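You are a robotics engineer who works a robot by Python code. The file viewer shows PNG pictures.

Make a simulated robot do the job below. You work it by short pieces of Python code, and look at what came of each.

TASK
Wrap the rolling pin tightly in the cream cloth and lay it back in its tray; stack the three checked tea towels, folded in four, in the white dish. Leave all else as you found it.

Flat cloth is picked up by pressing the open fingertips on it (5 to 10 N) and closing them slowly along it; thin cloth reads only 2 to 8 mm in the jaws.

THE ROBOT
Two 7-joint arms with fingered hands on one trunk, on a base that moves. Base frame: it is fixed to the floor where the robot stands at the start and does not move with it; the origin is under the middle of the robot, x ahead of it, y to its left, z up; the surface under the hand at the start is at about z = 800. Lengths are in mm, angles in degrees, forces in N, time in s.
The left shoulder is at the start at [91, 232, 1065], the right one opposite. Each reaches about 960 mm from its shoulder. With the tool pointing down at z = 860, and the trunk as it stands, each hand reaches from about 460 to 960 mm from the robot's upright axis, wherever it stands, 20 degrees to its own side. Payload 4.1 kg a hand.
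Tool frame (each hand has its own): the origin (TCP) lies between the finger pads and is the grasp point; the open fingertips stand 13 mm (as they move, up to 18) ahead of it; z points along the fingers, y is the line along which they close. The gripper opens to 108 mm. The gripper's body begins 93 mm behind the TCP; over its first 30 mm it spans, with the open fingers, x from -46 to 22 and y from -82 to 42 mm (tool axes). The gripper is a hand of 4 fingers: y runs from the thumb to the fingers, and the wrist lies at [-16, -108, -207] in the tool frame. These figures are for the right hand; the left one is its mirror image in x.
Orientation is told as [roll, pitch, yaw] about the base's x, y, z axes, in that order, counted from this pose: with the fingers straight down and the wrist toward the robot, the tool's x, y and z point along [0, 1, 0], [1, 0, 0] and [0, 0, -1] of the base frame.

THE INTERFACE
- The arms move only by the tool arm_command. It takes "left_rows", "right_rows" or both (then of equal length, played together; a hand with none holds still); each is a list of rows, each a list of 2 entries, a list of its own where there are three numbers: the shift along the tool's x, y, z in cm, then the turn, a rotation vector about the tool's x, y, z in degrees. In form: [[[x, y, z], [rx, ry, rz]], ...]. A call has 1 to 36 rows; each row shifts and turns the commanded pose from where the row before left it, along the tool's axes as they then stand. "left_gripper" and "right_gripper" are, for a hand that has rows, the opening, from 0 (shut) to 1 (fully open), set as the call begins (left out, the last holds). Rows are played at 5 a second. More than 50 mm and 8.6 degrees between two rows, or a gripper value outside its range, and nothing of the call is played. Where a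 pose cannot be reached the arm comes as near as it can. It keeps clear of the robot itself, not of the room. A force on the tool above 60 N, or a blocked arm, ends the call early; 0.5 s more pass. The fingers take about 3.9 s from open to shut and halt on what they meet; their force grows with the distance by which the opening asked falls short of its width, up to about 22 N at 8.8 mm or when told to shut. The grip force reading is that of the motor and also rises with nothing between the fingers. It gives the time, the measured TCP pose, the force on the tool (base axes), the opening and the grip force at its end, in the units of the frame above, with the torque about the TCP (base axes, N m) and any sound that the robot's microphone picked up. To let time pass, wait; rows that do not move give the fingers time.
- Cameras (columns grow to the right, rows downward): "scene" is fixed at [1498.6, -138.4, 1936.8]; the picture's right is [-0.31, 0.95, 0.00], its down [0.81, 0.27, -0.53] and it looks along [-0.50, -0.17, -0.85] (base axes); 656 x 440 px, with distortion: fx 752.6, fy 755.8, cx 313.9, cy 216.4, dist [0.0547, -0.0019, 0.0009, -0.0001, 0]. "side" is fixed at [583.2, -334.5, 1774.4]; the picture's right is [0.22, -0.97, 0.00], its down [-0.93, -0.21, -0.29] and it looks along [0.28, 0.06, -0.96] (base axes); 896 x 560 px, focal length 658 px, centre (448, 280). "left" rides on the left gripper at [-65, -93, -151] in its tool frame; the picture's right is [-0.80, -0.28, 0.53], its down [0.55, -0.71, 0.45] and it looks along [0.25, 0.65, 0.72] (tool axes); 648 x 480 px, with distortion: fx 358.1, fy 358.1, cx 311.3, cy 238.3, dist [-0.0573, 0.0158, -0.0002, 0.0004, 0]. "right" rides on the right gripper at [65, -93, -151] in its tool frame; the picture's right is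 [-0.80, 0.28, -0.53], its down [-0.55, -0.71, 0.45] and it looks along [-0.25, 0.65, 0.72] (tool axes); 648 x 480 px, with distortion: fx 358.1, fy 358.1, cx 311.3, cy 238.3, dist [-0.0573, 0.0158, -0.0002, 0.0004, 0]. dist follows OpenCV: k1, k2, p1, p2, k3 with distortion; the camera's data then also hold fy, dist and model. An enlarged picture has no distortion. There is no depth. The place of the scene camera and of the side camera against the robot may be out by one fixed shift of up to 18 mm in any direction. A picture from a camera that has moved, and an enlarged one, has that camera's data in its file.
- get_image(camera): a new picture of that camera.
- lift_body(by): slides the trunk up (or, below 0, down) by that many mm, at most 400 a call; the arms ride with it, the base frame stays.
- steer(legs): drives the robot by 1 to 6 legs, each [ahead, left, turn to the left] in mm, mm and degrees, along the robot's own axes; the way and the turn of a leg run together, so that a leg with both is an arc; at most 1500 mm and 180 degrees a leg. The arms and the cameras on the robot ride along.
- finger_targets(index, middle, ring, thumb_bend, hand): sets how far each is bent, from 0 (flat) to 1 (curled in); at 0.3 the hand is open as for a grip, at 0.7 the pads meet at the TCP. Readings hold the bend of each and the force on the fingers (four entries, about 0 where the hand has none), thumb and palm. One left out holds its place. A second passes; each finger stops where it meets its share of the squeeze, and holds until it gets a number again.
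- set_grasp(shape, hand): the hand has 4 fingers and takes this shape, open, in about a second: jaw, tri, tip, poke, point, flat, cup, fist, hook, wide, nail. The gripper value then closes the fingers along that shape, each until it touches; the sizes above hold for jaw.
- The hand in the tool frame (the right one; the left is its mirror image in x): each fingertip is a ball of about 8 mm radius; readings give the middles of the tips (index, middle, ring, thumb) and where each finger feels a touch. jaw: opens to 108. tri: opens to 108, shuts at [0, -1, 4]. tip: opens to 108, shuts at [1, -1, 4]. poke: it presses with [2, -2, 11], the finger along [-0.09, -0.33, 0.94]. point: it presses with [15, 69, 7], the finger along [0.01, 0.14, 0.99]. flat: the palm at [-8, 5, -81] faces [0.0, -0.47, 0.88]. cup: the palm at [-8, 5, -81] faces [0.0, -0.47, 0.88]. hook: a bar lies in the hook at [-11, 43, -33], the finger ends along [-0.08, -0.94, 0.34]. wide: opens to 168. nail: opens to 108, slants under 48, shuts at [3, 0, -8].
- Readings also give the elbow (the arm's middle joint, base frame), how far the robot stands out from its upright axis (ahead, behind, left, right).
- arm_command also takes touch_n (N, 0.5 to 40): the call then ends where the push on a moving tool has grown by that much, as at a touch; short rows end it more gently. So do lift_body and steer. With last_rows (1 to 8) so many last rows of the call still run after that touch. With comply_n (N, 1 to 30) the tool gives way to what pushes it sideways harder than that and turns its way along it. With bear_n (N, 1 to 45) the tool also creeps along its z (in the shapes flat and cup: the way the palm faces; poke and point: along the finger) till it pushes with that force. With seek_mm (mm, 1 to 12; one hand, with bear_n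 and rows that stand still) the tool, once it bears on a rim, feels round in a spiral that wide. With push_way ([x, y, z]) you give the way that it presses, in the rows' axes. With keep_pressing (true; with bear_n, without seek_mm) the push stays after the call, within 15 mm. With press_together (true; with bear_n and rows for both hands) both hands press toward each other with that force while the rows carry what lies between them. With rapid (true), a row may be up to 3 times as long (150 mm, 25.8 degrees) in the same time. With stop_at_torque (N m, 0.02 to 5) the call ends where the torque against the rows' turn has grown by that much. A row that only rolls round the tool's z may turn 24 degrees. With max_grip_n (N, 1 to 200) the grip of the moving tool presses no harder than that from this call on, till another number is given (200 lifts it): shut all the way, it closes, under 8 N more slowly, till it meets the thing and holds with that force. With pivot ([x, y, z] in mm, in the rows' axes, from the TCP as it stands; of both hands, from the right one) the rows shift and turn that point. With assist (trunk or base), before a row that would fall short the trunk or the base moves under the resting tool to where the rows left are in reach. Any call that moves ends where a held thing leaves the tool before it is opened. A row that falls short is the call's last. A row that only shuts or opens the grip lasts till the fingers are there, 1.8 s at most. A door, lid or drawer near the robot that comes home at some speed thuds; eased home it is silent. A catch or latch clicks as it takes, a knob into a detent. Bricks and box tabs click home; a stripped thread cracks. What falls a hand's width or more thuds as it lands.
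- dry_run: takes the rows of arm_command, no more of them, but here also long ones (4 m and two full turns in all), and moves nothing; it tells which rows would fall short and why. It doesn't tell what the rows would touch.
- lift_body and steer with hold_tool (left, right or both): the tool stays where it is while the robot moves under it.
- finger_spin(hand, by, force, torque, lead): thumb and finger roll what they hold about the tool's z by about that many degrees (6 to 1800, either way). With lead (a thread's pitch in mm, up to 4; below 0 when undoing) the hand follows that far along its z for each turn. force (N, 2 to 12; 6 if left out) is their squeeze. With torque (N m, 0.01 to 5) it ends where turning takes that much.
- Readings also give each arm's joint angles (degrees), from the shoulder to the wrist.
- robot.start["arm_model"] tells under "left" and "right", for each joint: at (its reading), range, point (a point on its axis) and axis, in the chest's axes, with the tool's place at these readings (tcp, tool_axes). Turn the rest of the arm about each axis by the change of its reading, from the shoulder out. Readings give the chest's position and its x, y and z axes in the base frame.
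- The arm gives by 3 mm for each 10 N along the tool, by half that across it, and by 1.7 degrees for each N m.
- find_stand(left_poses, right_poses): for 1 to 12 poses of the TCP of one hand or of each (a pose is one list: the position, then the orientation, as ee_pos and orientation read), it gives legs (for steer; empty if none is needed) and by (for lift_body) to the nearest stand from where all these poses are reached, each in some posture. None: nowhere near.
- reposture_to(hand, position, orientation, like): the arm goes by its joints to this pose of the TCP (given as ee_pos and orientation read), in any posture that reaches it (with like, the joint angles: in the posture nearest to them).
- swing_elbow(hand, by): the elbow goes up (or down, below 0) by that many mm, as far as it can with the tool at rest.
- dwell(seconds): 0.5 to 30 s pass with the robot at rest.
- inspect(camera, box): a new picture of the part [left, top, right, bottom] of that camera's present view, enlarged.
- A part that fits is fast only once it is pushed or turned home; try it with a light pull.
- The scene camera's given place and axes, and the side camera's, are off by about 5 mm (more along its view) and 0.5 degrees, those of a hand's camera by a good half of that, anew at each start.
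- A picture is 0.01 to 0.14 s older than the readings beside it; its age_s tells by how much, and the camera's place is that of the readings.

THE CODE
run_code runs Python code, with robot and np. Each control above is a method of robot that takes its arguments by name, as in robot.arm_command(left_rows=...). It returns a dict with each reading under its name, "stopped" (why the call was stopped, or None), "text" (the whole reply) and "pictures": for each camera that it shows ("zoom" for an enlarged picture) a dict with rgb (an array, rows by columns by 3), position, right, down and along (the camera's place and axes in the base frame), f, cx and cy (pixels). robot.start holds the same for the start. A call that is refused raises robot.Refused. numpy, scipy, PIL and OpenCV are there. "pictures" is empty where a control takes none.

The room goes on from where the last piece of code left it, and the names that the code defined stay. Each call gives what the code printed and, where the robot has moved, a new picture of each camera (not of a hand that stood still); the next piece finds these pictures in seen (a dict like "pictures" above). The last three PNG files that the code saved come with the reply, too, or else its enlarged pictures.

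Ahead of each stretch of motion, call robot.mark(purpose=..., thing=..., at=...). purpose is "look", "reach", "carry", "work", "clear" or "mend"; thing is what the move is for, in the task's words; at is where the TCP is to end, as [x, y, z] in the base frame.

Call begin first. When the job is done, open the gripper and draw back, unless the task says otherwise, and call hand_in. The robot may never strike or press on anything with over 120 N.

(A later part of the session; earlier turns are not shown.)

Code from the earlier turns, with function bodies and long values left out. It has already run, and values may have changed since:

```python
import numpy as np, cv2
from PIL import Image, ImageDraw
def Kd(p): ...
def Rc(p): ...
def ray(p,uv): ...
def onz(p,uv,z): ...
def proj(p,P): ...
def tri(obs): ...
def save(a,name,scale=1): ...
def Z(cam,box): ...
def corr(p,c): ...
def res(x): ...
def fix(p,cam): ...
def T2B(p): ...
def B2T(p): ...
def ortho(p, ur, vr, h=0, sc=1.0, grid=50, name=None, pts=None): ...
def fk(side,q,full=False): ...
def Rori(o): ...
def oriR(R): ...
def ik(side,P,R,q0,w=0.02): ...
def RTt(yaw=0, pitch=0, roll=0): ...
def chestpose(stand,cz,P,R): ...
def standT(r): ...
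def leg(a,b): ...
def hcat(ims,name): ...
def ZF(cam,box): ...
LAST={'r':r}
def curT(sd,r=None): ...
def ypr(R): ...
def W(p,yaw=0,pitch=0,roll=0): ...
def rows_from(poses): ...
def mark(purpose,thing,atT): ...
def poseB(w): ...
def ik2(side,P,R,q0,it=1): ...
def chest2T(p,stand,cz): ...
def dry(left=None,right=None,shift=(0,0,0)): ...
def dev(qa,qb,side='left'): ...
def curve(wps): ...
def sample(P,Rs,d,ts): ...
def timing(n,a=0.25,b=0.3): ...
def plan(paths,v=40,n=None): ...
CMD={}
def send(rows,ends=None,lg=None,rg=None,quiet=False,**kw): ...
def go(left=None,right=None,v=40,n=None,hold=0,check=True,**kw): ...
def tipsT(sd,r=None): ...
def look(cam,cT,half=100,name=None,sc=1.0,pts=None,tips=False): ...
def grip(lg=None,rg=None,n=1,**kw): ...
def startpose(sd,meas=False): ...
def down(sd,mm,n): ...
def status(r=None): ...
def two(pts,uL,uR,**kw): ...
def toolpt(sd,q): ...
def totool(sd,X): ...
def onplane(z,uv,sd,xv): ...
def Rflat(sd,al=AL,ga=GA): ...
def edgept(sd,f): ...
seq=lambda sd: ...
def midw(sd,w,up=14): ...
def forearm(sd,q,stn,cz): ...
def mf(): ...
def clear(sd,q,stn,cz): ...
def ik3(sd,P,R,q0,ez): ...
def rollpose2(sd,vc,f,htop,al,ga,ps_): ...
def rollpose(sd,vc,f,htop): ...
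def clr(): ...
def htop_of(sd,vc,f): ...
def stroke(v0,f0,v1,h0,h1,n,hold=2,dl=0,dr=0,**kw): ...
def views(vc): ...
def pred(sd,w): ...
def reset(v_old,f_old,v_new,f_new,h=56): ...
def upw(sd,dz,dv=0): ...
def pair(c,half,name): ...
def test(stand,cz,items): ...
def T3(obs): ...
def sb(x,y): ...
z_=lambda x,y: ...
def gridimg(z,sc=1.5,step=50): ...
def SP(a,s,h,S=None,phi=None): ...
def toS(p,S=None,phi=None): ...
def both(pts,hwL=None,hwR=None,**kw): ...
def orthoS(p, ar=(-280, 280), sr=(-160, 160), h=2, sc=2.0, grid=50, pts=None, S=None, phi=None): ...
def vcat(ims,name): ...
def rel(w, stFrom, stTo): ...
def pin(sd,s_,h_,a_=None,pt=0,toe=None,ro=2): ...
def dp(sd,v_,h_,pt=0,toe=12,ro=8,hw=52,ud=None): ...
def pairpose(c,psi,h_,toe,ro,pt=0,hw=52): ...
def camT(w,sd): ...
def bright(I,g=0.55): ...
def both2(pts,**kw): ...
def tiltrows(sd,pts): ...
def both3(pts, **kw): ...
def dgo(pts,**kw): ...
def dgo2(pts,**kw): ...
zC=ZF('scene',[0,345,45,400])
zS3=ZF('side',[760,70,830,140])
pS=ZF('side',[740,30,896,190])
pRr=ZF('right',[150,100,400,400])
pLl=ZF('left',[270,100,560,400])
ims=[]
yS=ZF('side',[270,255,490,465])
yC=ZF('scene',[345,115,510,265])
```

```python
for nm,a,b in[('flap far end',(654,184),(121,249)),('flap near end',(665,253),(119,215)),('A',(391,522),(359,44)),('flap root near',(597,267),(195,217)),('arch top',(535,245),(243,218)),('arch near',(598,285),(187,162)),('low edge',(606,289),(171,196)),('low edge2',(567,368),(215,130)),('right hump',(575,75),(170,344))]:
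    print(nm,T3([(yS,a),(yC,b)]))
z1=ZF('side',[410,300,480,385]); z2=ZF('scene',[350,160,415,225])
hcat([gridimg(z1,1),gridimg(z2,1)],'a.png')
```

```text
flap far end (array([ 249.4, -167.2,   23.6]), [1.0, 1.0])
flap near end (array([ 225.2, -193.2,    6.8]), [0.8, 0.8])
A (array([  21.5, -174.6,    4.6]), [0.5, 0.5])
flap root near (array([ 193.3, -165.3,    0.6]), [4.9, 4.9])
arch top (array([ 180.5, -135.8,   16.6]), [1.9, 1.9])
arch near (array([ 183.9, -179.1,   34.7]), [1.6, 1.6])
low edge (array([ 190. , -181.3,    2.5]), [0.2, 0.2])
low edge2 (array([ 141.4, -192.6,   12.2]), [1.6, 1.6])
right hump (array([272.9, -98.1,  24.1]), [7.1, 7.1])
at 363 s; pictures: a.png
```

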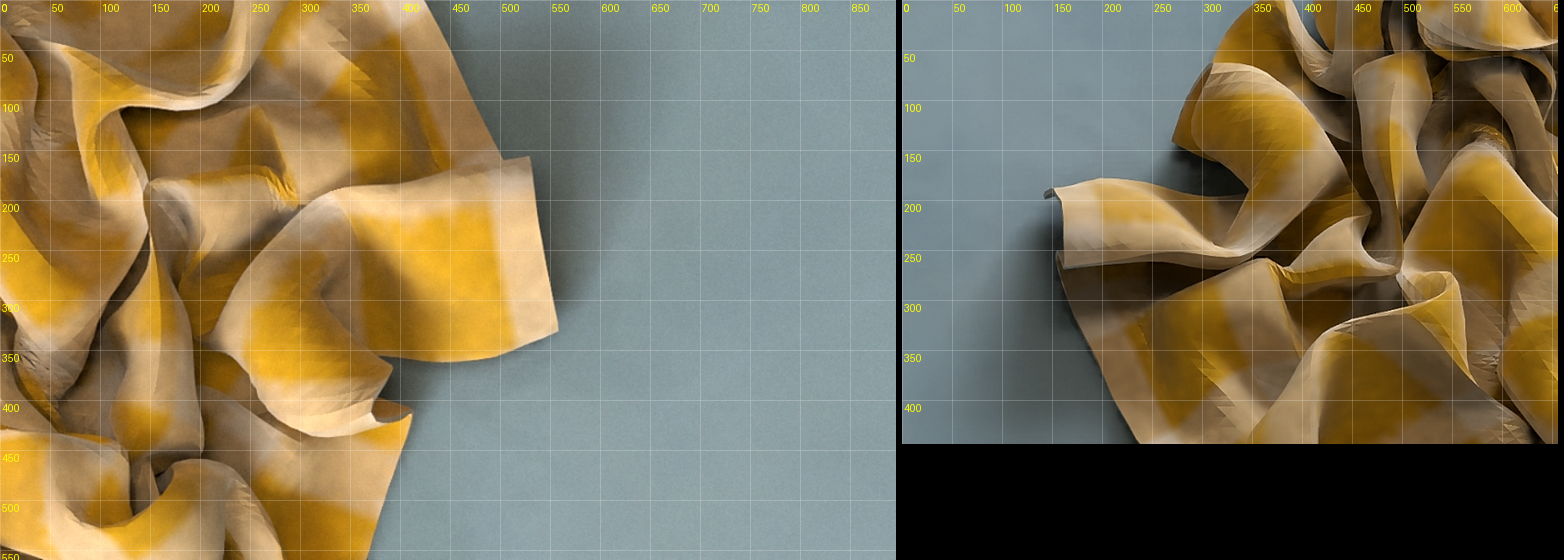

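```python
r0=LAST['r']; print({k:v for k,v in r0.items() if k not in('pictures','text','left','right')})
sc_=fix(robot.get_image(camera='scene')['pictures']['scene'],'scene')
def onh(p,uv,h):
    import itertools
    from scipy.optimize import least_squares
    f=lambda x: proj(p,T2B(np.array([x[0],x[1],h])))-np.array(uv)
    return least_squares(f,[400,-400]).x.round(0)
print('green bucket base',onh(sc_,(122,66),-801),onh(sc_,(140,52),-801),onh(sc_,(103,60),-801))
print('blue bucket base',onh(sc_,(8,140),-801),onh(sc_,(18,125),-801))
print('wood leg',onh(sc_,(78,50),-801))
hcat([Image.fromarray(ZF('scene',[0,0,330,220])['rgb'])],'a.png')
```

```text
{'stopped': None, 't': 362.5, 'left_ee_pos': [1218.0, -855.1, 884.4], 'left_orientation': [-8.7, -1.8, 49.2], 'left_ft_force': [0.7, -0.5, -0.5], 'left_ft_torque': [0.11, 0.0, 0.0], 'left_width': 30.0, 'left_grasp_force': 0.1, 'left_shape': 'jaw', 'left_bend': [0.59, 0.59, 0.59, 0.59], 'left_finger forces': [0.1, 0.0, 0.0, 0.1, 0.1, 0.0], 'left_fingertips': [[-9.2, 23.0, 4.4], [9.7, 23.2, 3.0], [27.0, 23.1, -0.6], [1.2, -24.0, 2.7]], 'left_joint angles': [49.8, 44.0, -78.5, 118.4, 18.4, -64.9, 84.9], 'left_elbow': [770.0, -866.0, 1109.0], 'right_ee_pos': [1297.7, -897.6, 884.3], 'right_orientation': [9.3, -2.4, 77.3], 'right_ft_force': [0.7, -0.4, 0.4], 'right_ft_torque': [-0.2, 0.19, -0.11], 'right_width': 30.2, 'right_grasp_force': 0.1, 'right_shape': 'jaw', 'right_bend': [0.58, 0.59, 0.59, 0.59], 'right_finger forces': [0.0, 0.0, 0.0, 0.0, 0.1, 0.0], 'right_fingertips': [[8.0, 23.2, 5.1], [-9.6, 23.2, 4.6], [-27.8, 23.1, 0.0], [-2.4, -24.1, 3.8]], 'right_joint angles': [49.8, 44.2, -79.3, 118.8, 17.0, -64.5, 86.6], 'right_elbow': [1561.0, -1262.0, 1110.0], "left joints allow a turn about the tool's z of": [360.0, -50.0],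 "right joints allow a turn about the tool's z of": [50.0, -360.0], 'trunk travel left (down, up)': [-780.0, 160.0], 'robot x, y, heading': [1001.2, -1388.0, 63.2], 'stands out': [640.0, 290.0, 510.0, 510.0], 'chest position': [1005.6, -1382.9, 1273.3], 'chest axes': [[0.4471, 0.8945, -0.0039], [-0.8945, 0.4471, 0.0], [0.0017, 0.0035, 1.0]]}
green bucket base [   13. -1454.] [  -71. -1462.] [   42. -1522.]
blue bucket base [  462. -1458.] [  405. -1487.]
wood leg [   75. -1620.]
at 363 s; pictures: a.png
```

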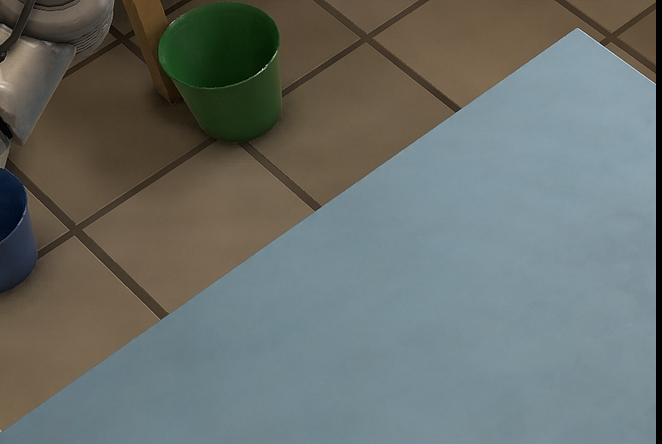

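```python
S1=np.array([265,-375.]); PH1=-18
def SPy(a,s,h): return tuple(SP(a,s,h,S=S1,phi=PH1).round(0))
items=[('left',(55,-148,13),(-45,0)),('left',(55,-148,13),(-60,0)),('left',(55,-148,13),(-20,0)),('right',(228,-180,13),(45,0)),('right',(228,-180,13),(10,0)),
 ('left',SPy(-185,130,292),(PH1-30,18)),('right',SPy(185,130,292),(PH1+30,18)),('left',SPy(-185,-125,21),(PH1-30,0)),('right',SPy(185,-125,21),(PH1+30,0)),
 ('left',SPy(-187,10,13),(PH1,0)),('right',SPy(187,10,13),(PH1,0)),('left',SPy(-187,140,180),(PH1,0)),('right',SPy(187,140,180),(PH1,0))]
for st in[(120,-1000,85),(80,-1000,80)]:
    test(st,1265,items)
```

```text
stand (120, -1000, 85) cz 1265
   left (55, -148, 13) (-45, 0) [ 64.  18. -57.  32.  80. -42. -25.] err 0 margin 30 elbow [-100. -534.  325.]
   left (55, -148, 13) (-60, 0) [ 67.  15. -50.  21.  91. -48. -53.] err 13 margin 19 elbow [ -75. -528.  343.]
   left (55, -148, 13) (-20, 0) [ 61.  23. -71.  49.  51. -39.  34.] err 0 margin 46 elbow [-141. -542.  310.]
   right (228, -180, 13) (45, 0) [ 70.   7. -61.  21.  90. -42. -37.] err 2 margin 19 elbow [ 337. -569.  342.]
   right (228, -180, 13) (10, 0) [ 63.  15. -75.  48.  45. -41.  46.] err 0 margin 38 elbow [ 400. -584.  309.]
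   left (np.float64(129.0), np.float64(-194.0), np.float64(292.0)) (-48, 18) [ 62.  36. -44.  88.  59. -53.  12.] err 0 margin 56 elbow [-224. -540.  358.]
   right (np.float64(481.0), np.float64(-309.0), np.float64(292.0)) (12, 18) [ 38.  58. -28. 112.  45. -60.  34.] err 0 margin 32 elbow [ 674. -755.  333.]
   left (np.float64(50.0), np.float64(-437.0), np.float64(21.0)) (-48, 0) [ 42.  52. -75. 116.  28. -47.  44.] err 0 margin 28 elbow [-343. -640.  296.]
   right (np.float64(402.0), np.float64(-551.0), np.float64(21.0)) (12, 0) [ 27.  68. -75. 129.   5. -54.  75.] err 0 margin 15 elbow [ 707. -838.  327.]
   left (np.float64(90.0), np.float64(-308.0), np.float64(13.0)) (-18, 0) [ 42.  30. -60.  91.  21. -63.  56.] err 0 margin 52 elbow [-226. -617.  227.]
   right (np.float64(446.0), np.float64(-423.0), np.float64(13.0)) (-18, 0) [ 16.  36. -36. 108.   8. -78.  59.] err 0 margin 36 elbow [ 579. -830.  168.]
   left (np.float64(130.0), np.float64(-184.0), np.float64(180.0)) (-18, 0) [ 73.  32. -73.  75.  51. -58.  54.] err 0 margin 55 elbow [-170. -515.  402.]
   right (np.float64(486.0), np.float64(-300.0), np.float64(180.0)) (-18, 0) [ 55.  59. -62. 102.  41. -71.  73.] err 0 margin 42 elbow [ 654. -695.  388.]
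stand (80, -1000, 80) cz 1265
   left (55, -148, 13) (-45, 0) [ 60.  25. -59.  46.  73. -40. -10.] err 0 margin 44 elbow [-157. -520.  312.]
   left (55, -148, 13) (-60, 0) [ 66.  17. -50.  21.  91. -49. -51.] err 2 margin 19 elbow [ -90. -511.  342.]
   left (55, -148, 13) (-20, 0) [ 59.  28. -70.  55.  46. -41.  42.] err 0 margin 51 elbow [-174. -525.  306.]
   right (228, -180, 13) (45, 0) [ 70.   5. -61.  21.  90. -41. -40.] err 15 margin 19 elbow [ 319. -589.  343.]
   right (228, -180, 13) (10, 0) [ 67.  10. -78.  38.  55. -36.  36.] err 0 margin 33 elbow [ 352. -599.  320.]
   left (np.float64(129.0), np.float64(-194.0), np.float64(292.0)) (-48, 18) [ 57.  35. -37.  90.  52. -59.  14.] err 0 margin 54 elbow [-226. -524.  329.]
   right (np.float64(481.0), np.float64(-309.0), np.float64(292.0)) (12, 18) [ 42.  54. -29. 106.  49. -59.  26.] err 0 margin 38 elbow [ 634. -770.  330.]
   left (np.float64(50.0), np.float64(-437.0), np.float64(21.0)) (-48, 0) [ 41.  52. -75. 117.  24. -49.  51.] err 0 margin 27 elbow [-357. -608.  293.]
   right (np.float64(402.0), np.float64(-551.0), np.float64(21.0)) (12, 0) [ 31.  67. -75. 125.  11. -48.  69.] err 0 margin 19 elbow [ 677. -873.  332.]
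   left (np.float64(90.0), np.float64(-308.0), np.float64(13.0)) (-18, 0) [ 48.  37. -73.  94.  23. -60.  72.] err 0 margin 50 elbow [-256. -562.  274.]
   right (np.float64(446.0), np.float64(-423.0), np.float64(13.0)) (-18, 0) [ 21.  37. -39. 104.  12. -74.  56.] err 0 margin 40 elbow [ 555. -843.  180.]
   left (np.float64(130.0), np.float64(-184.0), np.float64(180.0)) (-18, 0) [ 72.  35. -74.  78.  49. -60.  59.] err 0 margin 55 elbow [-188. -493.  403.]
   right (np.float64(486.0), np.float64(-300.0), np.float64(180.0)) (-18, 0) [ 64.  57. -73.  96.  46. -63.  72.] err 0 margin 48 elbow [ 623. -711.  421.]
at 363 s; pictures: none, as the robot has not moved
```

```python
for nm,a,b in[('overhang tip',(363,381),(391,128)),('overhang mid',(400,361),(352,113)),('overhang near',(480,385),(300,109)),('fold left tip',(318,435),(427,85))]:
    print(nm,T3([(yS,a),(yC,b)]))
def tipsAt(w,sd,wd):
    sg=1 if sd=='right' else -1; y=wd/2+8
    L=np.array([[9*sg,y,4.5],[-9.7*sg,y,4.3],[-27.4*sg,y,0.3],[(-4 if wd>45 else -2)*sg,-y-1,2.7]])
    return w[0]+L@w[1].T
for P,o in[((935,-372,37),(5,0,-8)),((880,-362,35),(5,0,-8)),((872,-338,32),(5,0,-8))]:
    print(tipsAt(W(P,*o),'left',30).round(0).tolist())
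```

```text
overhang tip (array([  66.3, -114.5,   16.2]), [0.4, 0.4])
overhang mid (array([  87.9, -128.4,   39.3]), [1.7, 1.7])
overhang near (array([ 102.5, -162.5,   25. ]), [3.9, 3.9])
fold left tip (array([  30.3, -116.9,   23.6]), [0.2, 0.2])
[[942.0, -348.0, 34.0], [924.0, -350.0, 31.0], [906.0, -351.0, 33.0], [935.0, -396.0, 34.0]]
[[887.0, -338.0, 32.0], [869.0, -340.0, 29.0], [851.0, -341.0, 31.0], [880.0, -386.0, 32.0]]
[[879.0, -314.0, 29.0], [861.0, -316.0, 26.0], [843.0, -317.0, 28.0], [872.0, -362.0, 29.0]]
at 363 s; pictures: none, as the robot has not moved
```

```python
mark('mend','green tea towel',(872,-338,32))
L=[W((895,-430,95),-6,1,-8),W((930,-378,72),3,0,-8),W((934,-372,38),5,0,-8),W((905,-367,35),5,0,-8),W((878,-360,35),5,0,-8)]
Rr=[W((1030,-465,135),18,1,6),W((1100,-420,160),22,0,3),W((1112,-400,165),24,0,0),W((1114,-396,166),24,0,0),W((1115,-394,167),24,0,0)]
r=go(left=L,right=Rr,v=20)
zS2=ZF('side',[740,30,896,180]); zC=ZF('scene',[0,320,80,430])
hcat([bright(gridimg(zS2,1),0.8),bright(gridimg(zC,1),0.7)],'a.png')
```

```text
t 367.6 stopped None stand [  916.8 -1052.3    89.9] cz 1272.6
left [ 878.3 -359.5   35.1] [ 5.3 -0.1 -8.1] F [ 1.6 -0.4 -0.3] Tq(tool,Ncm) [-15.3  31.1 -11. ] w 30.0 g 0.0 ff [0.1, 0.1, 0.1, 0.0, 0.1, 0.0] q [ 54.  31. -76.  91.  22. -65.  92.]
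    tips [[-9.2, 23.0, 4.4], [9.7, 23.2, 3.0], [27.0, 23.1, -0.6], [1.2, -24.0, 2.7]] touch None
right [1114.8 -393.7  167.6] [23.6 -0.1 -0.1] F [-0.5  0.6  0. ] Tq(tool,Ncm) [ 27.5 -10.5   1. ] w 30.2 g 0.0 ff [0.1, 0.1, 0.0, 0.0, 0.1, 0.0] q [ 63.  64. -78. 115.  44. -50.  58.]
    tips [[8.0, 23.2, 5.1], [-9.6, 23.2, 4.6], [-27.8, 23.1, 0.0], [-2.4, -24.1, 3.8]] touch None
at 368 s; pictures: scene, right, left, side, a.png
```

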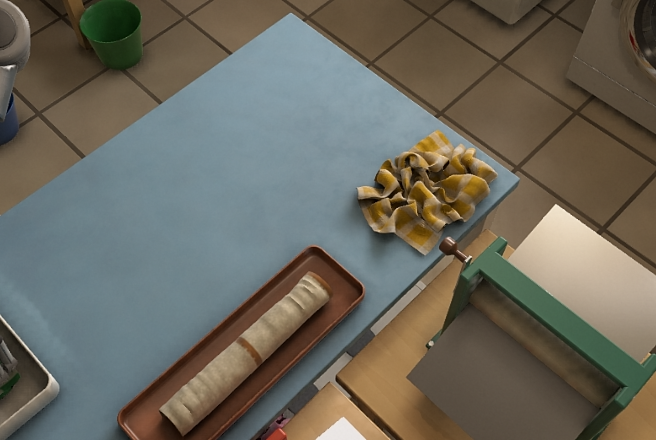

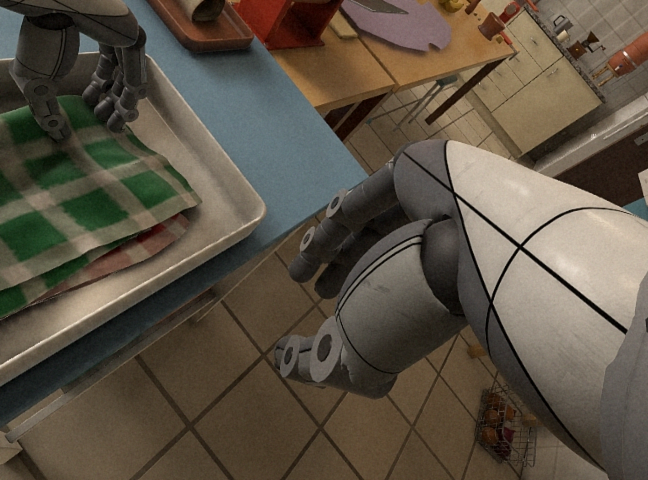

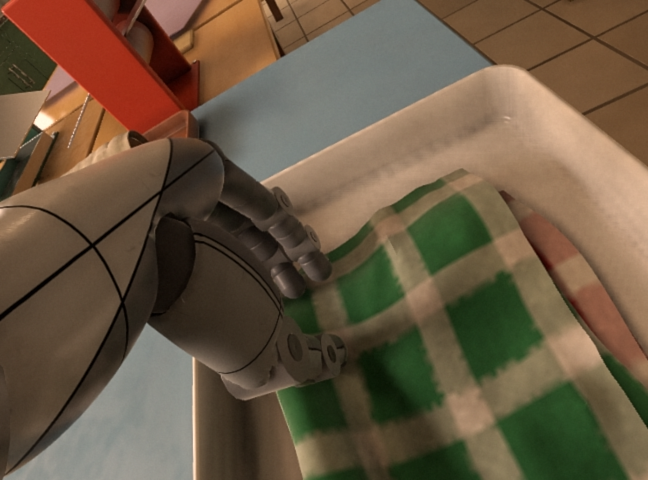

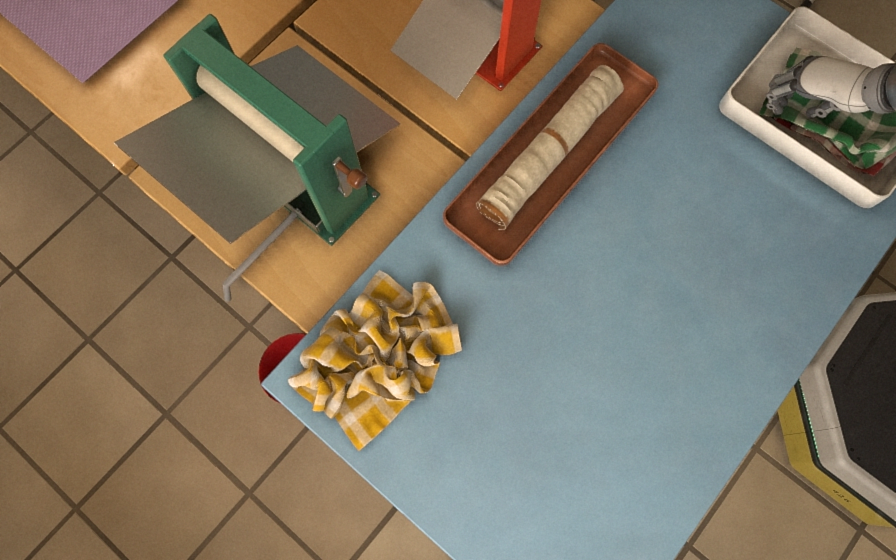

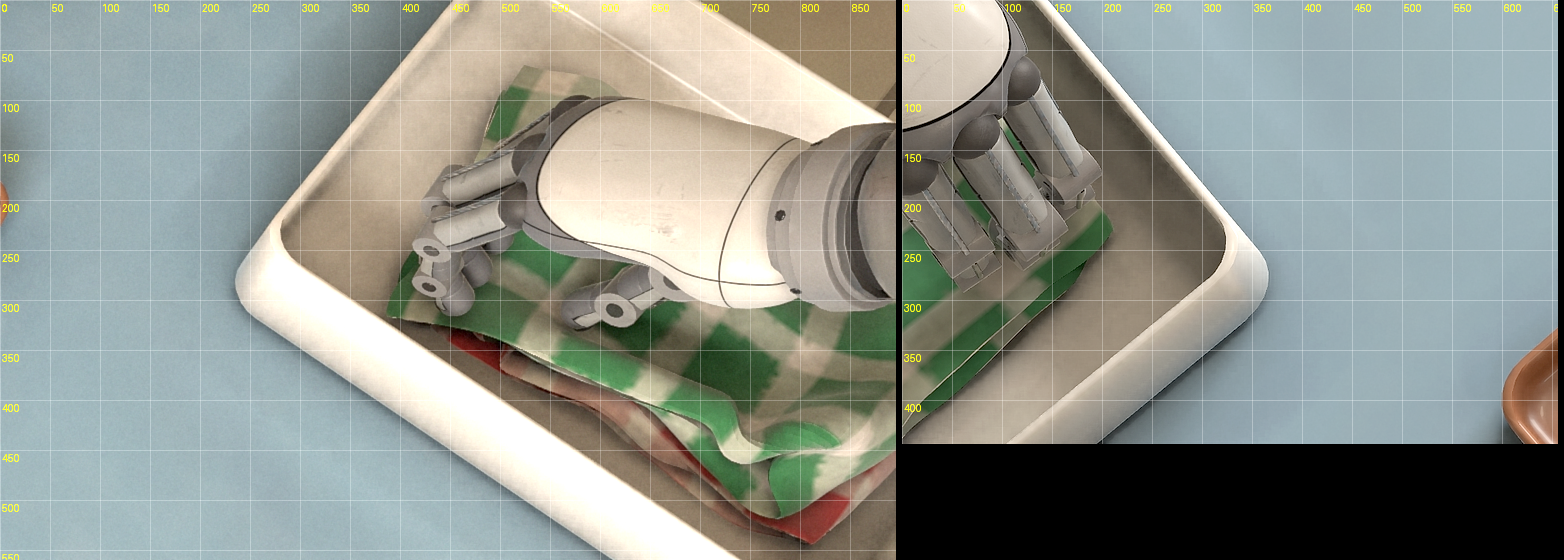

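```python
hcat([bright(gridimg(ZF('side',[755,80,835,150]),1.2),0.65)],'a.png')
```

```text
at 368 s; pictures: a.png
```

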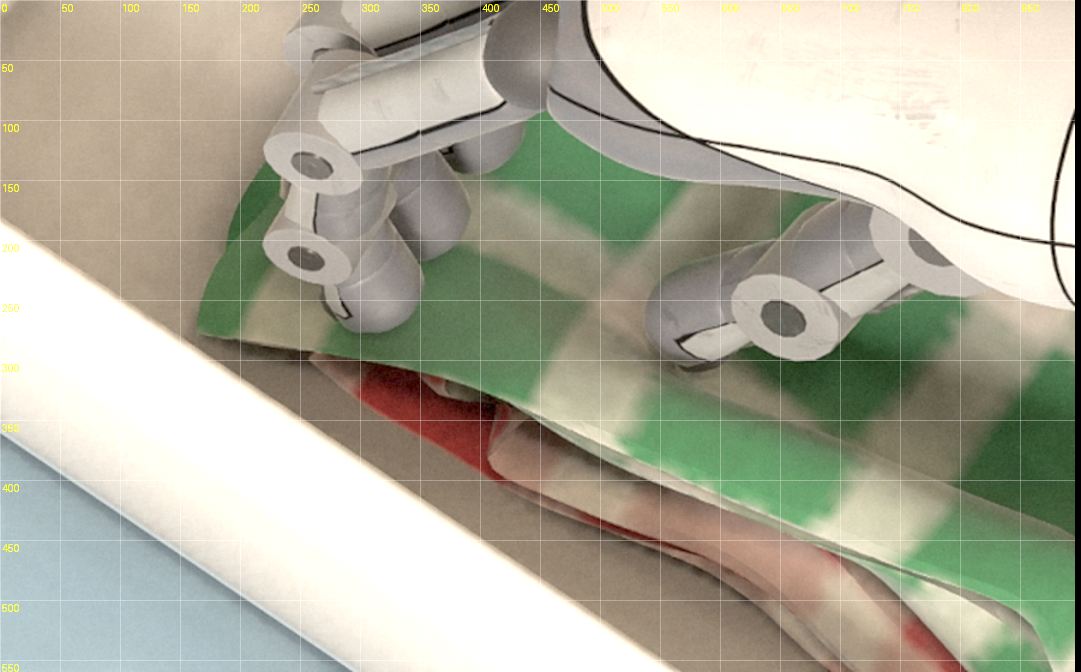

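```python
r=go(left=[W((876,-351,30),5,0,-8),W((873,-339,28),5,0,-8),W((872,-334,36),5,0,-8)],v=8,quiet=True)
mark('clear','green tea towel',(830,-330,150))
r=go(left=[W((872,-333,75),3,0,-7),W((860,-335,120),-8,0,-4),W((830,-340,150),-22,0,0)],v=30)
zS2=ZF('side',[740,30,896,180]); zC=ZF('scene',[0,320,80,430])
hcat([bright(gridimg(zS2,1),0.8),bright(gridimg(zC,1),0.7)],'a.png')
```

```text
t 371.1 stopped None stand [  916.8 -1052.3    89.9] cz 1273.0
left [ 829.5 -340.4  149.7] [-21.9  -0.    0. ] F [ 0.4 -0.4 -0.2] Tq(tool,Ncm) [-1.9 26.3 -8. ] w 30.0 g 0.1 ff [0.0, 0.0, 0.0, 0.0, 0.2, 0.0] q [ 66.  45. -78. 101.  43. -56.  60.]
    tips [[-9.2, 23.0, 4.4], [9.7, 23.2, 3.0], [27.0, 23.1, -0.6], [0.5, -22.7, 2.9]] touch None
right [1114.5 -393.7  167.5] [23.6 -0.1 -0.1] F [-0.8  0.7 -0.2] Tq(tool,Ncm) [ 29.2 -14.6  -4. ] w 30.2 g 0.0 ff [0.0, 0.0, 0.0, 0.0, 0.0, 0.1] q [ 63.  64. -78. 115.  44. -50.  58.]
    tips [[8.0, 23.2, 5.1], [-9.6, 23.2, 4.6], [-27.8, 23.1, 0.0], [-2.4, -24.1, 3.8]] touch None
at 371 s; pictures: scene, left, side, a.png
```

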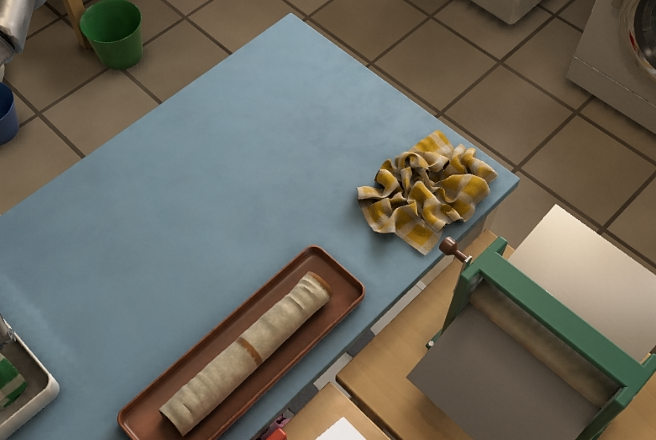

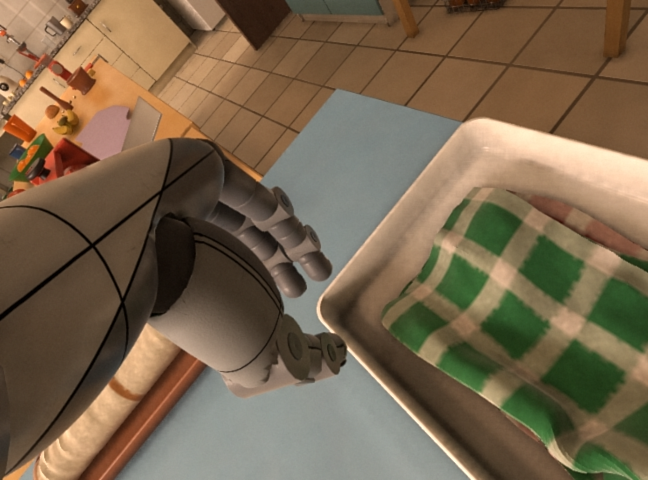

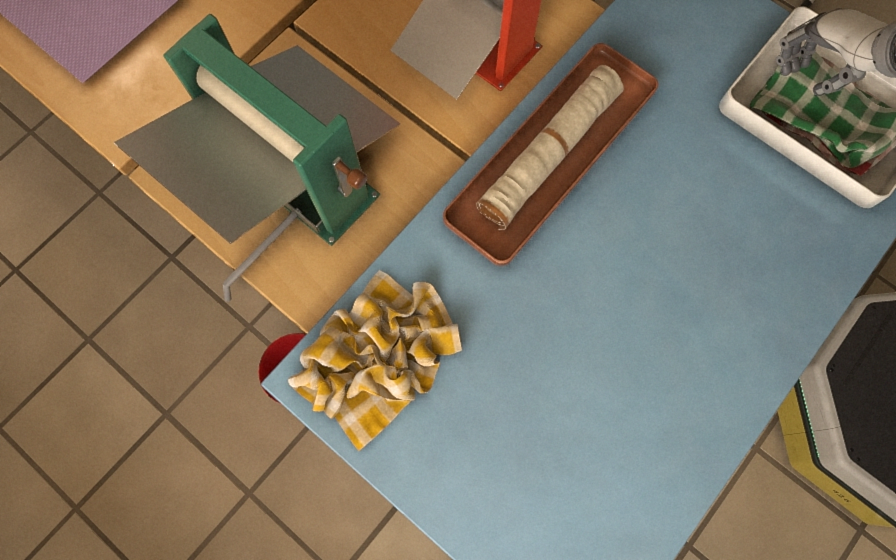

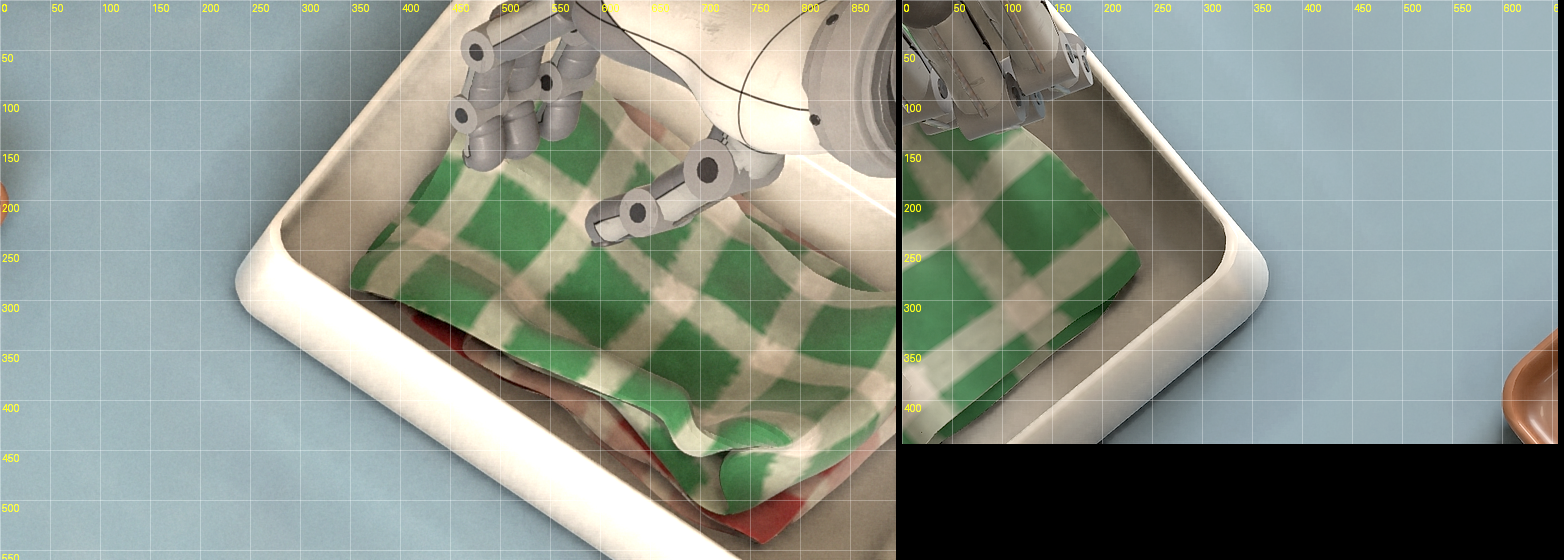

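```python
print('start',B2T(np.array([0,0,0.])).round(0))
print('washer',onh(sc_,(568,80),-801),'white',onh(sc_,(512,24),-801))
items=[('left',(55,-148,13),(-45,0)),('left',(55,-148,13),(-60,0)),('right',(228,-180,13),(45,0)),('right',(228,-180,13),(25,0))]
for st,cz in[((135,-990,88),1230),((135,-975,88),1240),((135,-975,88),1272)]:
    test(st,cz,items)
ym=ZF('scene',[395,118,490,185]); ys=ZF('side',[295,360,420,460])
hcat([gridimg(ys,1),gridimg(ym,1)],'a.png')
```

```text
start [-601. -262. -801.]
washer [-1000.  -336.] white [-1078.  -627.]
stand (135, -990, 88) cz 1230
   left (55, -148, 13) (-45, 0) [ 64.  21. -58.  43.  76. -45. -17.] err 0 margin 41 elbow [-129. -534.  297.]
   left (55, -148, 13) (-60, 0) [ 70.  14. -50.  21.  91. -52. -53.] err 6 margin 19 elbow [ -71. -523.  326.]
   right (228, -180, 13) (45, 0) [ 63.  22. -62.  53.  73. -44. -11.] err 0 margin 45 elbow [ 438. -558.  291.]
   right (228, -180, 13) (25, 0) [ 63.  25. -71.  61.  53. -42.  30.] err 0 margin 48 elbow [ 455. -563.  289.]
stand (135, -975, 88) cz 1240
   left (55, -148, 13) (-45, 0) [ 62.  24. -60.  50.  73. -44. -11.] err 0 margin 47 elbow [-152. -526.  296.]
   left (55, -148, 13) (-60, 0) [ 66.  16. -48.  31.  85. -53. -47.] err 0 margin 29 elbow [ -98. -515.  313.]
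   right (228, -180, 13) (45, 0) [ 61.  25. -64.  58.  71. -43.  -6.] err 0 margin 48 elbow [ 455. -550.  293.]
   right (228, -180, 13) (25, 0) [ 61.  26. -72.  65.  49. -43.  34.] err 0 margin 49 elbow [ 467. -555.  291.]
stand (135, -975, 88) cz 1272
   left (55, -148, 13) (-45, 0) [ 61.  20. -59.  43.  75. -41. -18.] err 0 margin 41 elbow [-129. -529.  317.]
   left (55, -148, 13) (-60, 0) [ 67.  13. -50.  21.  91. -50. -54.] err 6 margin 19 elbow [ -71. -516.  346.]
   right (228, -180, 13) (45, 0) [ 60.  21. -63.  52.  72. -41. -11.] err 0 margin 44 elbow [ 437. -553.  311.]
   right (228, -180, 13) (25, 0) [ 59.  24. -72.  60.  49. -39.  32.] err 0 margin 47 elbow [ 453. -559.  307.]
at 371 s; pictures: a.png
```

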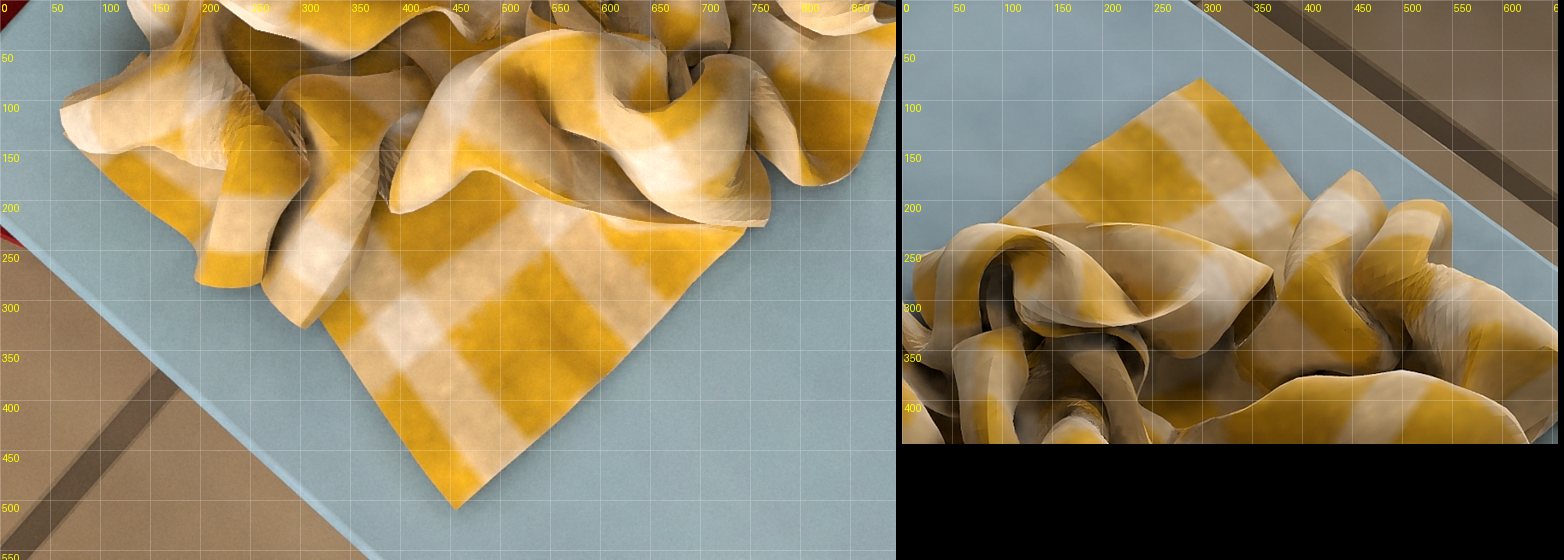

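```python
mark('reach','yellow tea towel',(55,-148,13))
STY=(135,-988,88)
lg_=leg(standT(LAST['r']),STY); print(lg_)
r=robot.steer(legs=[lg_]); LAST['r']=r; CMD.clear(); status()
```

```text
[49.9, 782.8, -1.9]
t 375.4 stopped None stand [ 135.2 -989.5   88.1] cz 1273.0
left [  70.5 -275.4  149.7] [-23.9  -0.    0. ] F [-0.1 -0.9  0.3] Tq(tool,Ncm) [  2.3  16.1 -20. ] w 30.0 g 0.1 ff [0.0, 0.0, 0.0, 0.0, 0.1, 0.1] q [ 66.  45. -78. 101.  43. -56.  61.]
    tips [[-9.2, 23.0, 4.4], [9.7, 23.2, 3.0], [27.0, 23.1, -0.6], [0.5, -22.7, 2.9]] touch None
right [ 353.  -338.8  167.7] [21.5 -0.  -0.1] F [0.5 0.5 0.9] Tq(tool,Ncm) [26.9 19.6 -3. ] w 30.2 g 0.1 ff [0.0, 0.0, 0.0, 0.1, 0.0, 0.1] q [ 63.  64. -78. 115.  44. -50.  58.]
    tips [[8.0, 23.2, 5.1], [-9.6, 23.2, 4.6], [-27.8, 23.1, 0.0], [-2.4, -24.1, 3.8]] touch None
at 375 s; pictures: scene, right, left, side
```

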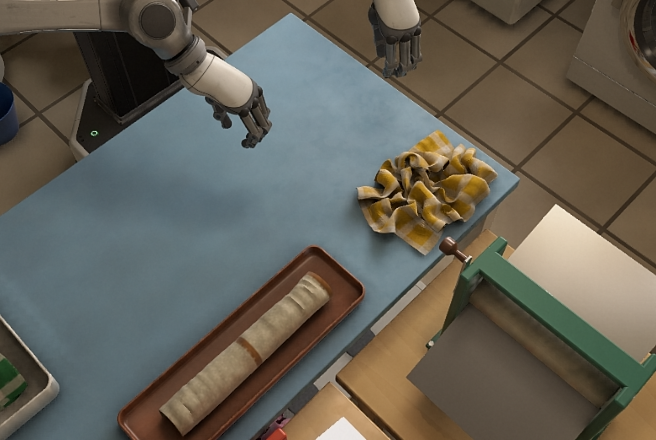

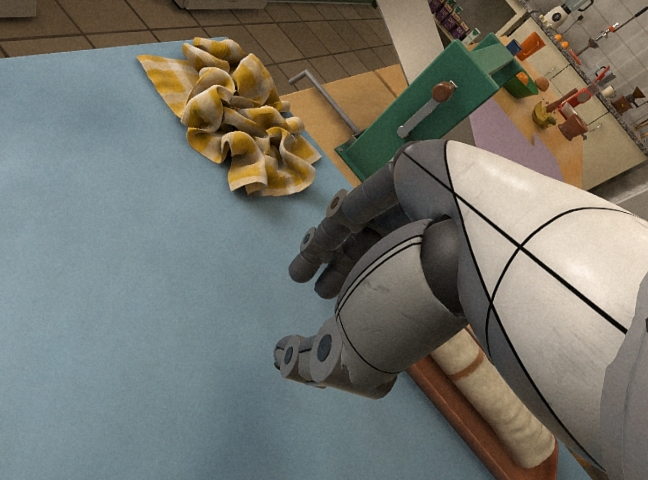

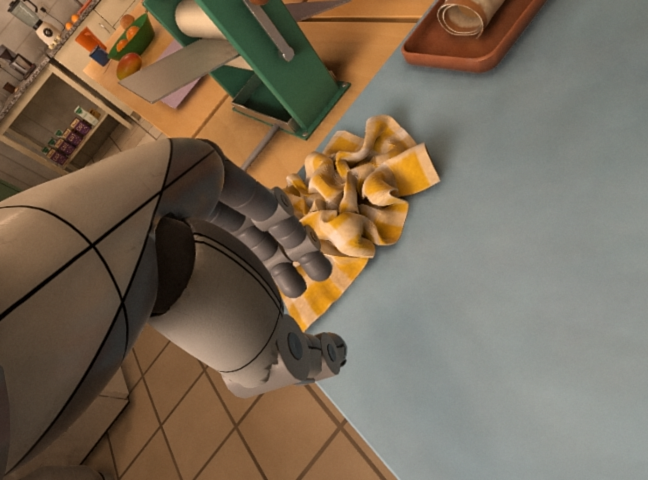

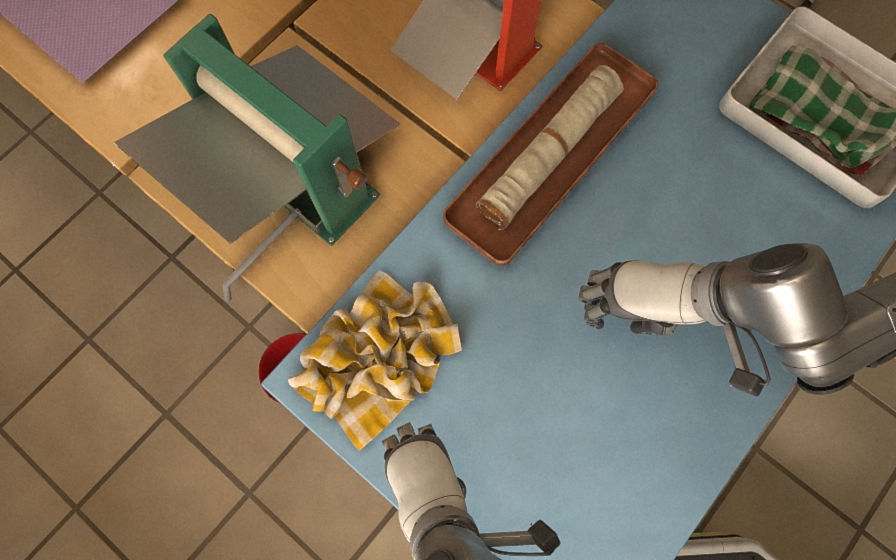

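```python
zl=ZF('left',[275,100,455,340]); zr=ZF('right',[125,25,335,210])
hcat([bright(gridimg(zl,1.3),0.8),bright(gridimg(zr,1.3),0.7)],'a.png')
zl2=ZF('left',[355,120,450,215]); zr2=ZF('right',[205,120,295,205])
hcat([bright(gridimg(zl2,1),0.8),bright(gridimg(zr2,1),0.7)],'b.png')
```

```text
at 375 s; pictures: a.png, b.png
```

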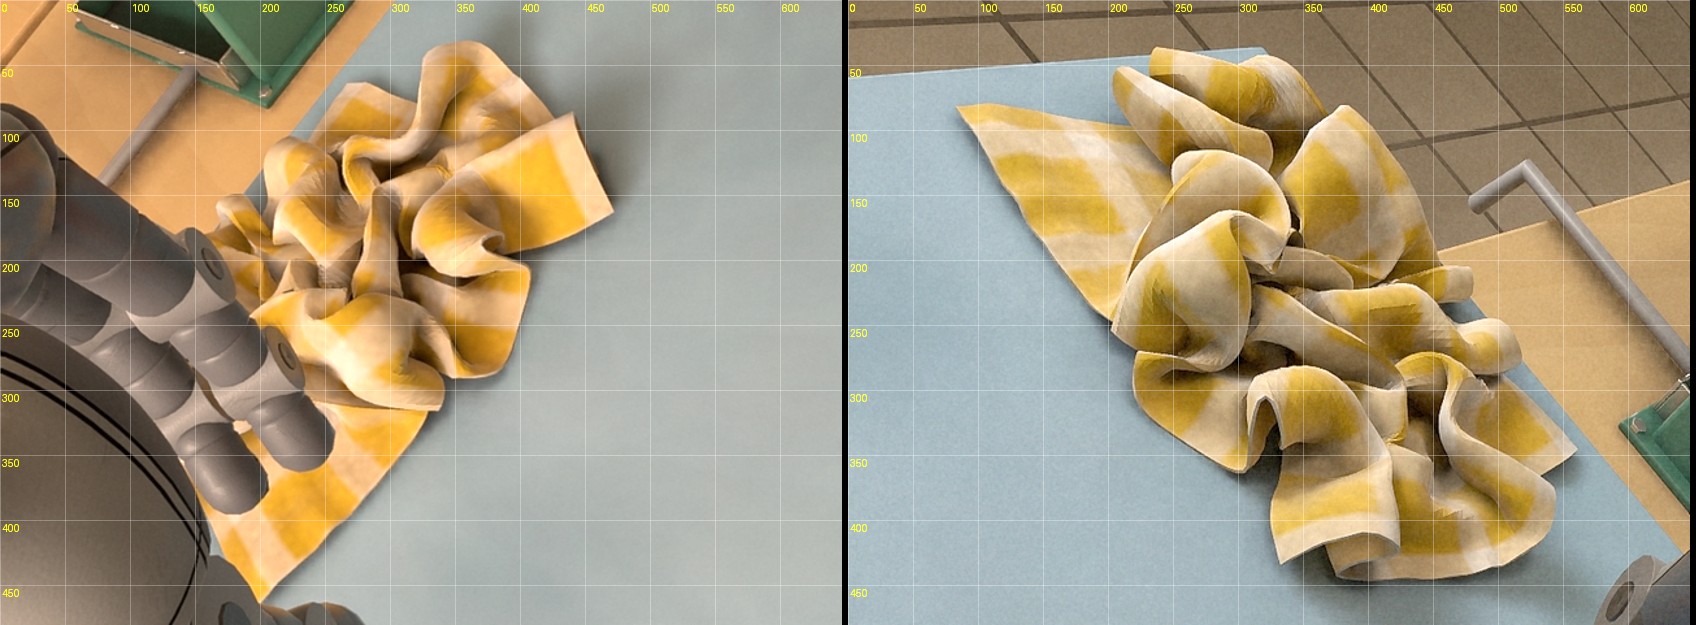

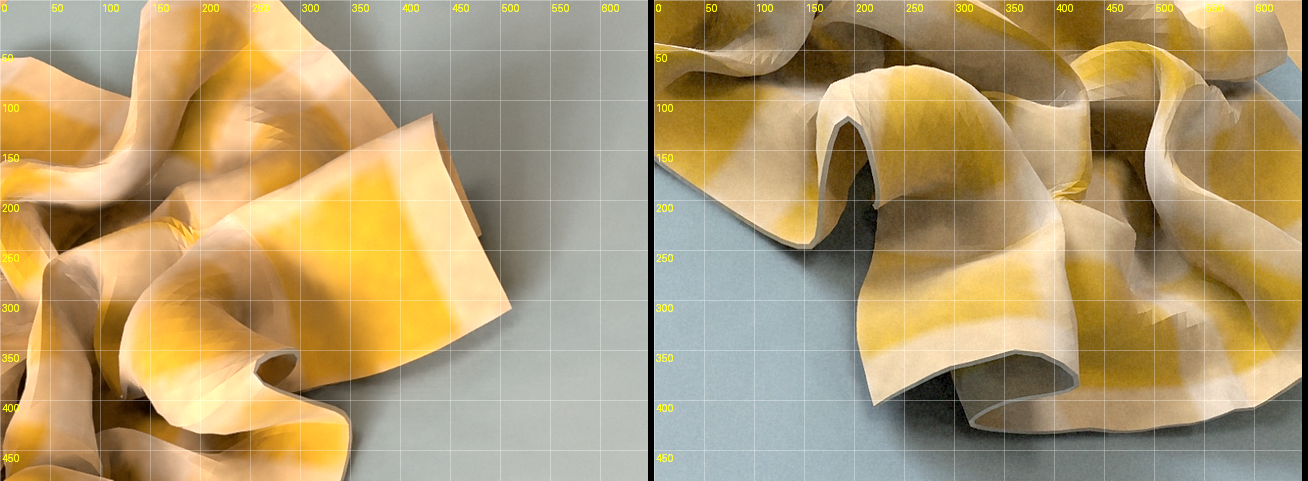

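```python
for nm,a,b in[('B corner',(511,308),(220,404)),('fold top',(433,114),(424,380)),('lower fold',(481,236),(318,423)),('arch edge top',(297,352),(193,117)),('arch foot left',(348,415),(152,247)),('arch waist',(255,372),(224,207))]:
    print(nm,T3([(zl2,a),(zr2,b)]))
print('A',T3([(zl,(201,464)),(zr,(84,82))]))
hcat([ortho(zl,(0,280),(-220,-80),h=2,sc=3,grid=20),ortho(zr,(0,280),(-220,-80),h=2,sc=3,grid=20),ortho(yS,(0,280),(-220,-80),h=2,sc=3,grid=20)],'a.png')
```

```text
B corner (array([ 225.3, -197.3,    7.8]), [1.6, 1.6])
fold top (array([ 247.1, -170.5,   30. ]), [1.8, 1.8])
lower fold (array([ 238. , -180.2,    6.9]), [1.3, 1.3])
arch edge top (array([ 185.9, -191.1,   46.6]), [0.4, 0.4])
arch foot left (array([ 190.6, -186. ,   10.9]), [2.8, 2.8])
arch waist (array([ 189.4, -164.4,   13.5]), [3.9, 3.9])
A (array([  27.2, -182.2,   12.1]), [1.6, 1.6])
at 375 s; pictures: a.png
```

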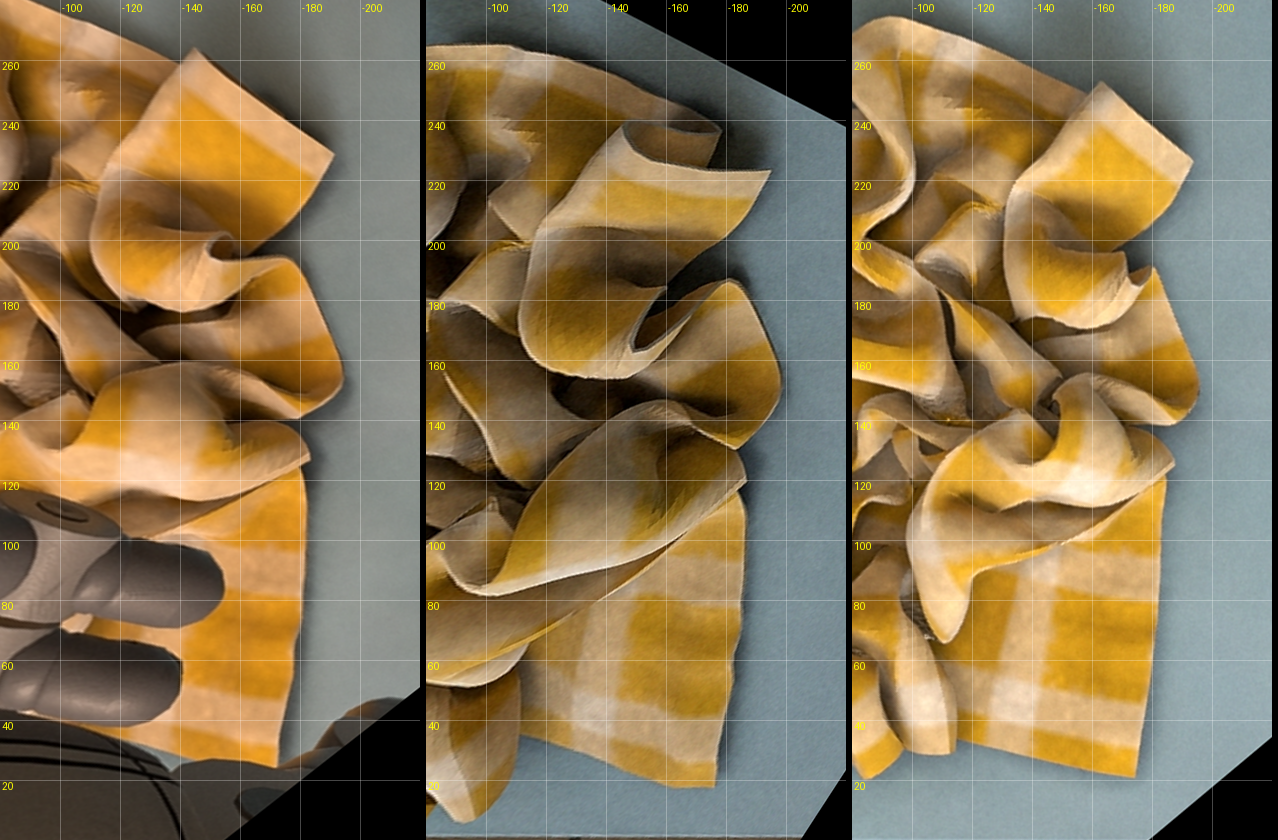

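```python
def Wtip(P,loc,yaw=0,pitch=0,roll=0):
    R=RTt(yaw,pitch,roll); return (np.array(P,float)-R@np.array(loc,float),R)
IDX=[9,35,4.5]
wB=Wtip((219,-181,22),IDX,-15,-6,-10)
print(wB[0].round(1),tipsAt(wB,'right',54).round(0).tolist())
wA=W((44,-160,62),-45,0.5,0)
print(tipsAt(wA,'left',46).round(0).tolist())
mark('reach','yellow tea towel',tuple(wB[0]))
r=go(left=[W((55,-215,115),-35,0,0),W((46,-172,80),-43,0.5,0),wA],right=[W((270,-270,120),2,-3,-5),Wtip((221,-188,60),IDX,-13,-6,-9),wB],v=38,lg=46/108,rg=54/108)
zs=[look('side',(220,-185,10),70,tips=True),look('right',(220,-185,10),70,tips=True)]
hcat([bright(z['I'],0.8) for z in zs],'a.png')
zs=[look('left',(60,-150,10),75,tips=True),look('scene',(60,-150,10),75,tips=True)]
hcat([bright(z['I'],0.8) for z in zs],'b.png')
```

```text
[ 218.  -216.1   31.6] [[219.0, -181.0, 22.0], [237.0, -185.0, 25.0], [253.0, -189.0, 32.0], [213.0, -252.0, 33.0]]
[[72.0, -144.0, 58.0], [59.0, -131.0, 58.0], [47.0, -119.0, 62.0], [19.0, -180.0, 59.0]]
t 378.4 stopped None stand [ 135.2 -989.6   88.1] cz 1273.3
left [  41.7 -159.1   61.6] [-45.    0.6  -0.1] F [ 1.  -0.5  0.1] Tq(tool,Ncm) [ 21.2  28.4 -24.7] w 45.0 g 0.2 ff [0.1, 0.0, 0.1, 0.1, 0.1, 0.0] q [ 69.  30. -79.  56.  87. -35.  -6.]
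    tips [[-9.5, 30.9, 4.1], [10.0, 30.7, 3.6], [27.4, 30.9, 0.5], [2.7, -30.7, 2.4]] touch None
right [ 216.7 -215.6   31.5] [-14.9  -6.   -9.9] F [-0.7 -0.4  0. ] Tq(tool,Ncm) [  8.6  -8.2 -19. ] w 51.2 g 0.0 ff [0.1, 0.0, 0.0, 0.0, 0.1, 0.0] q [ 68.  17. -84.  59.  42. -70.  79.]
    tips [[8.7, 34.6, 5.2], [-10.0, 34.5, 3.9], [-27.8, 34.5, -0.5], [-3.2, -35.6, 3.2]] touch None
at 378 s; pictures: scene, right, left, side, a.png, b.png
```

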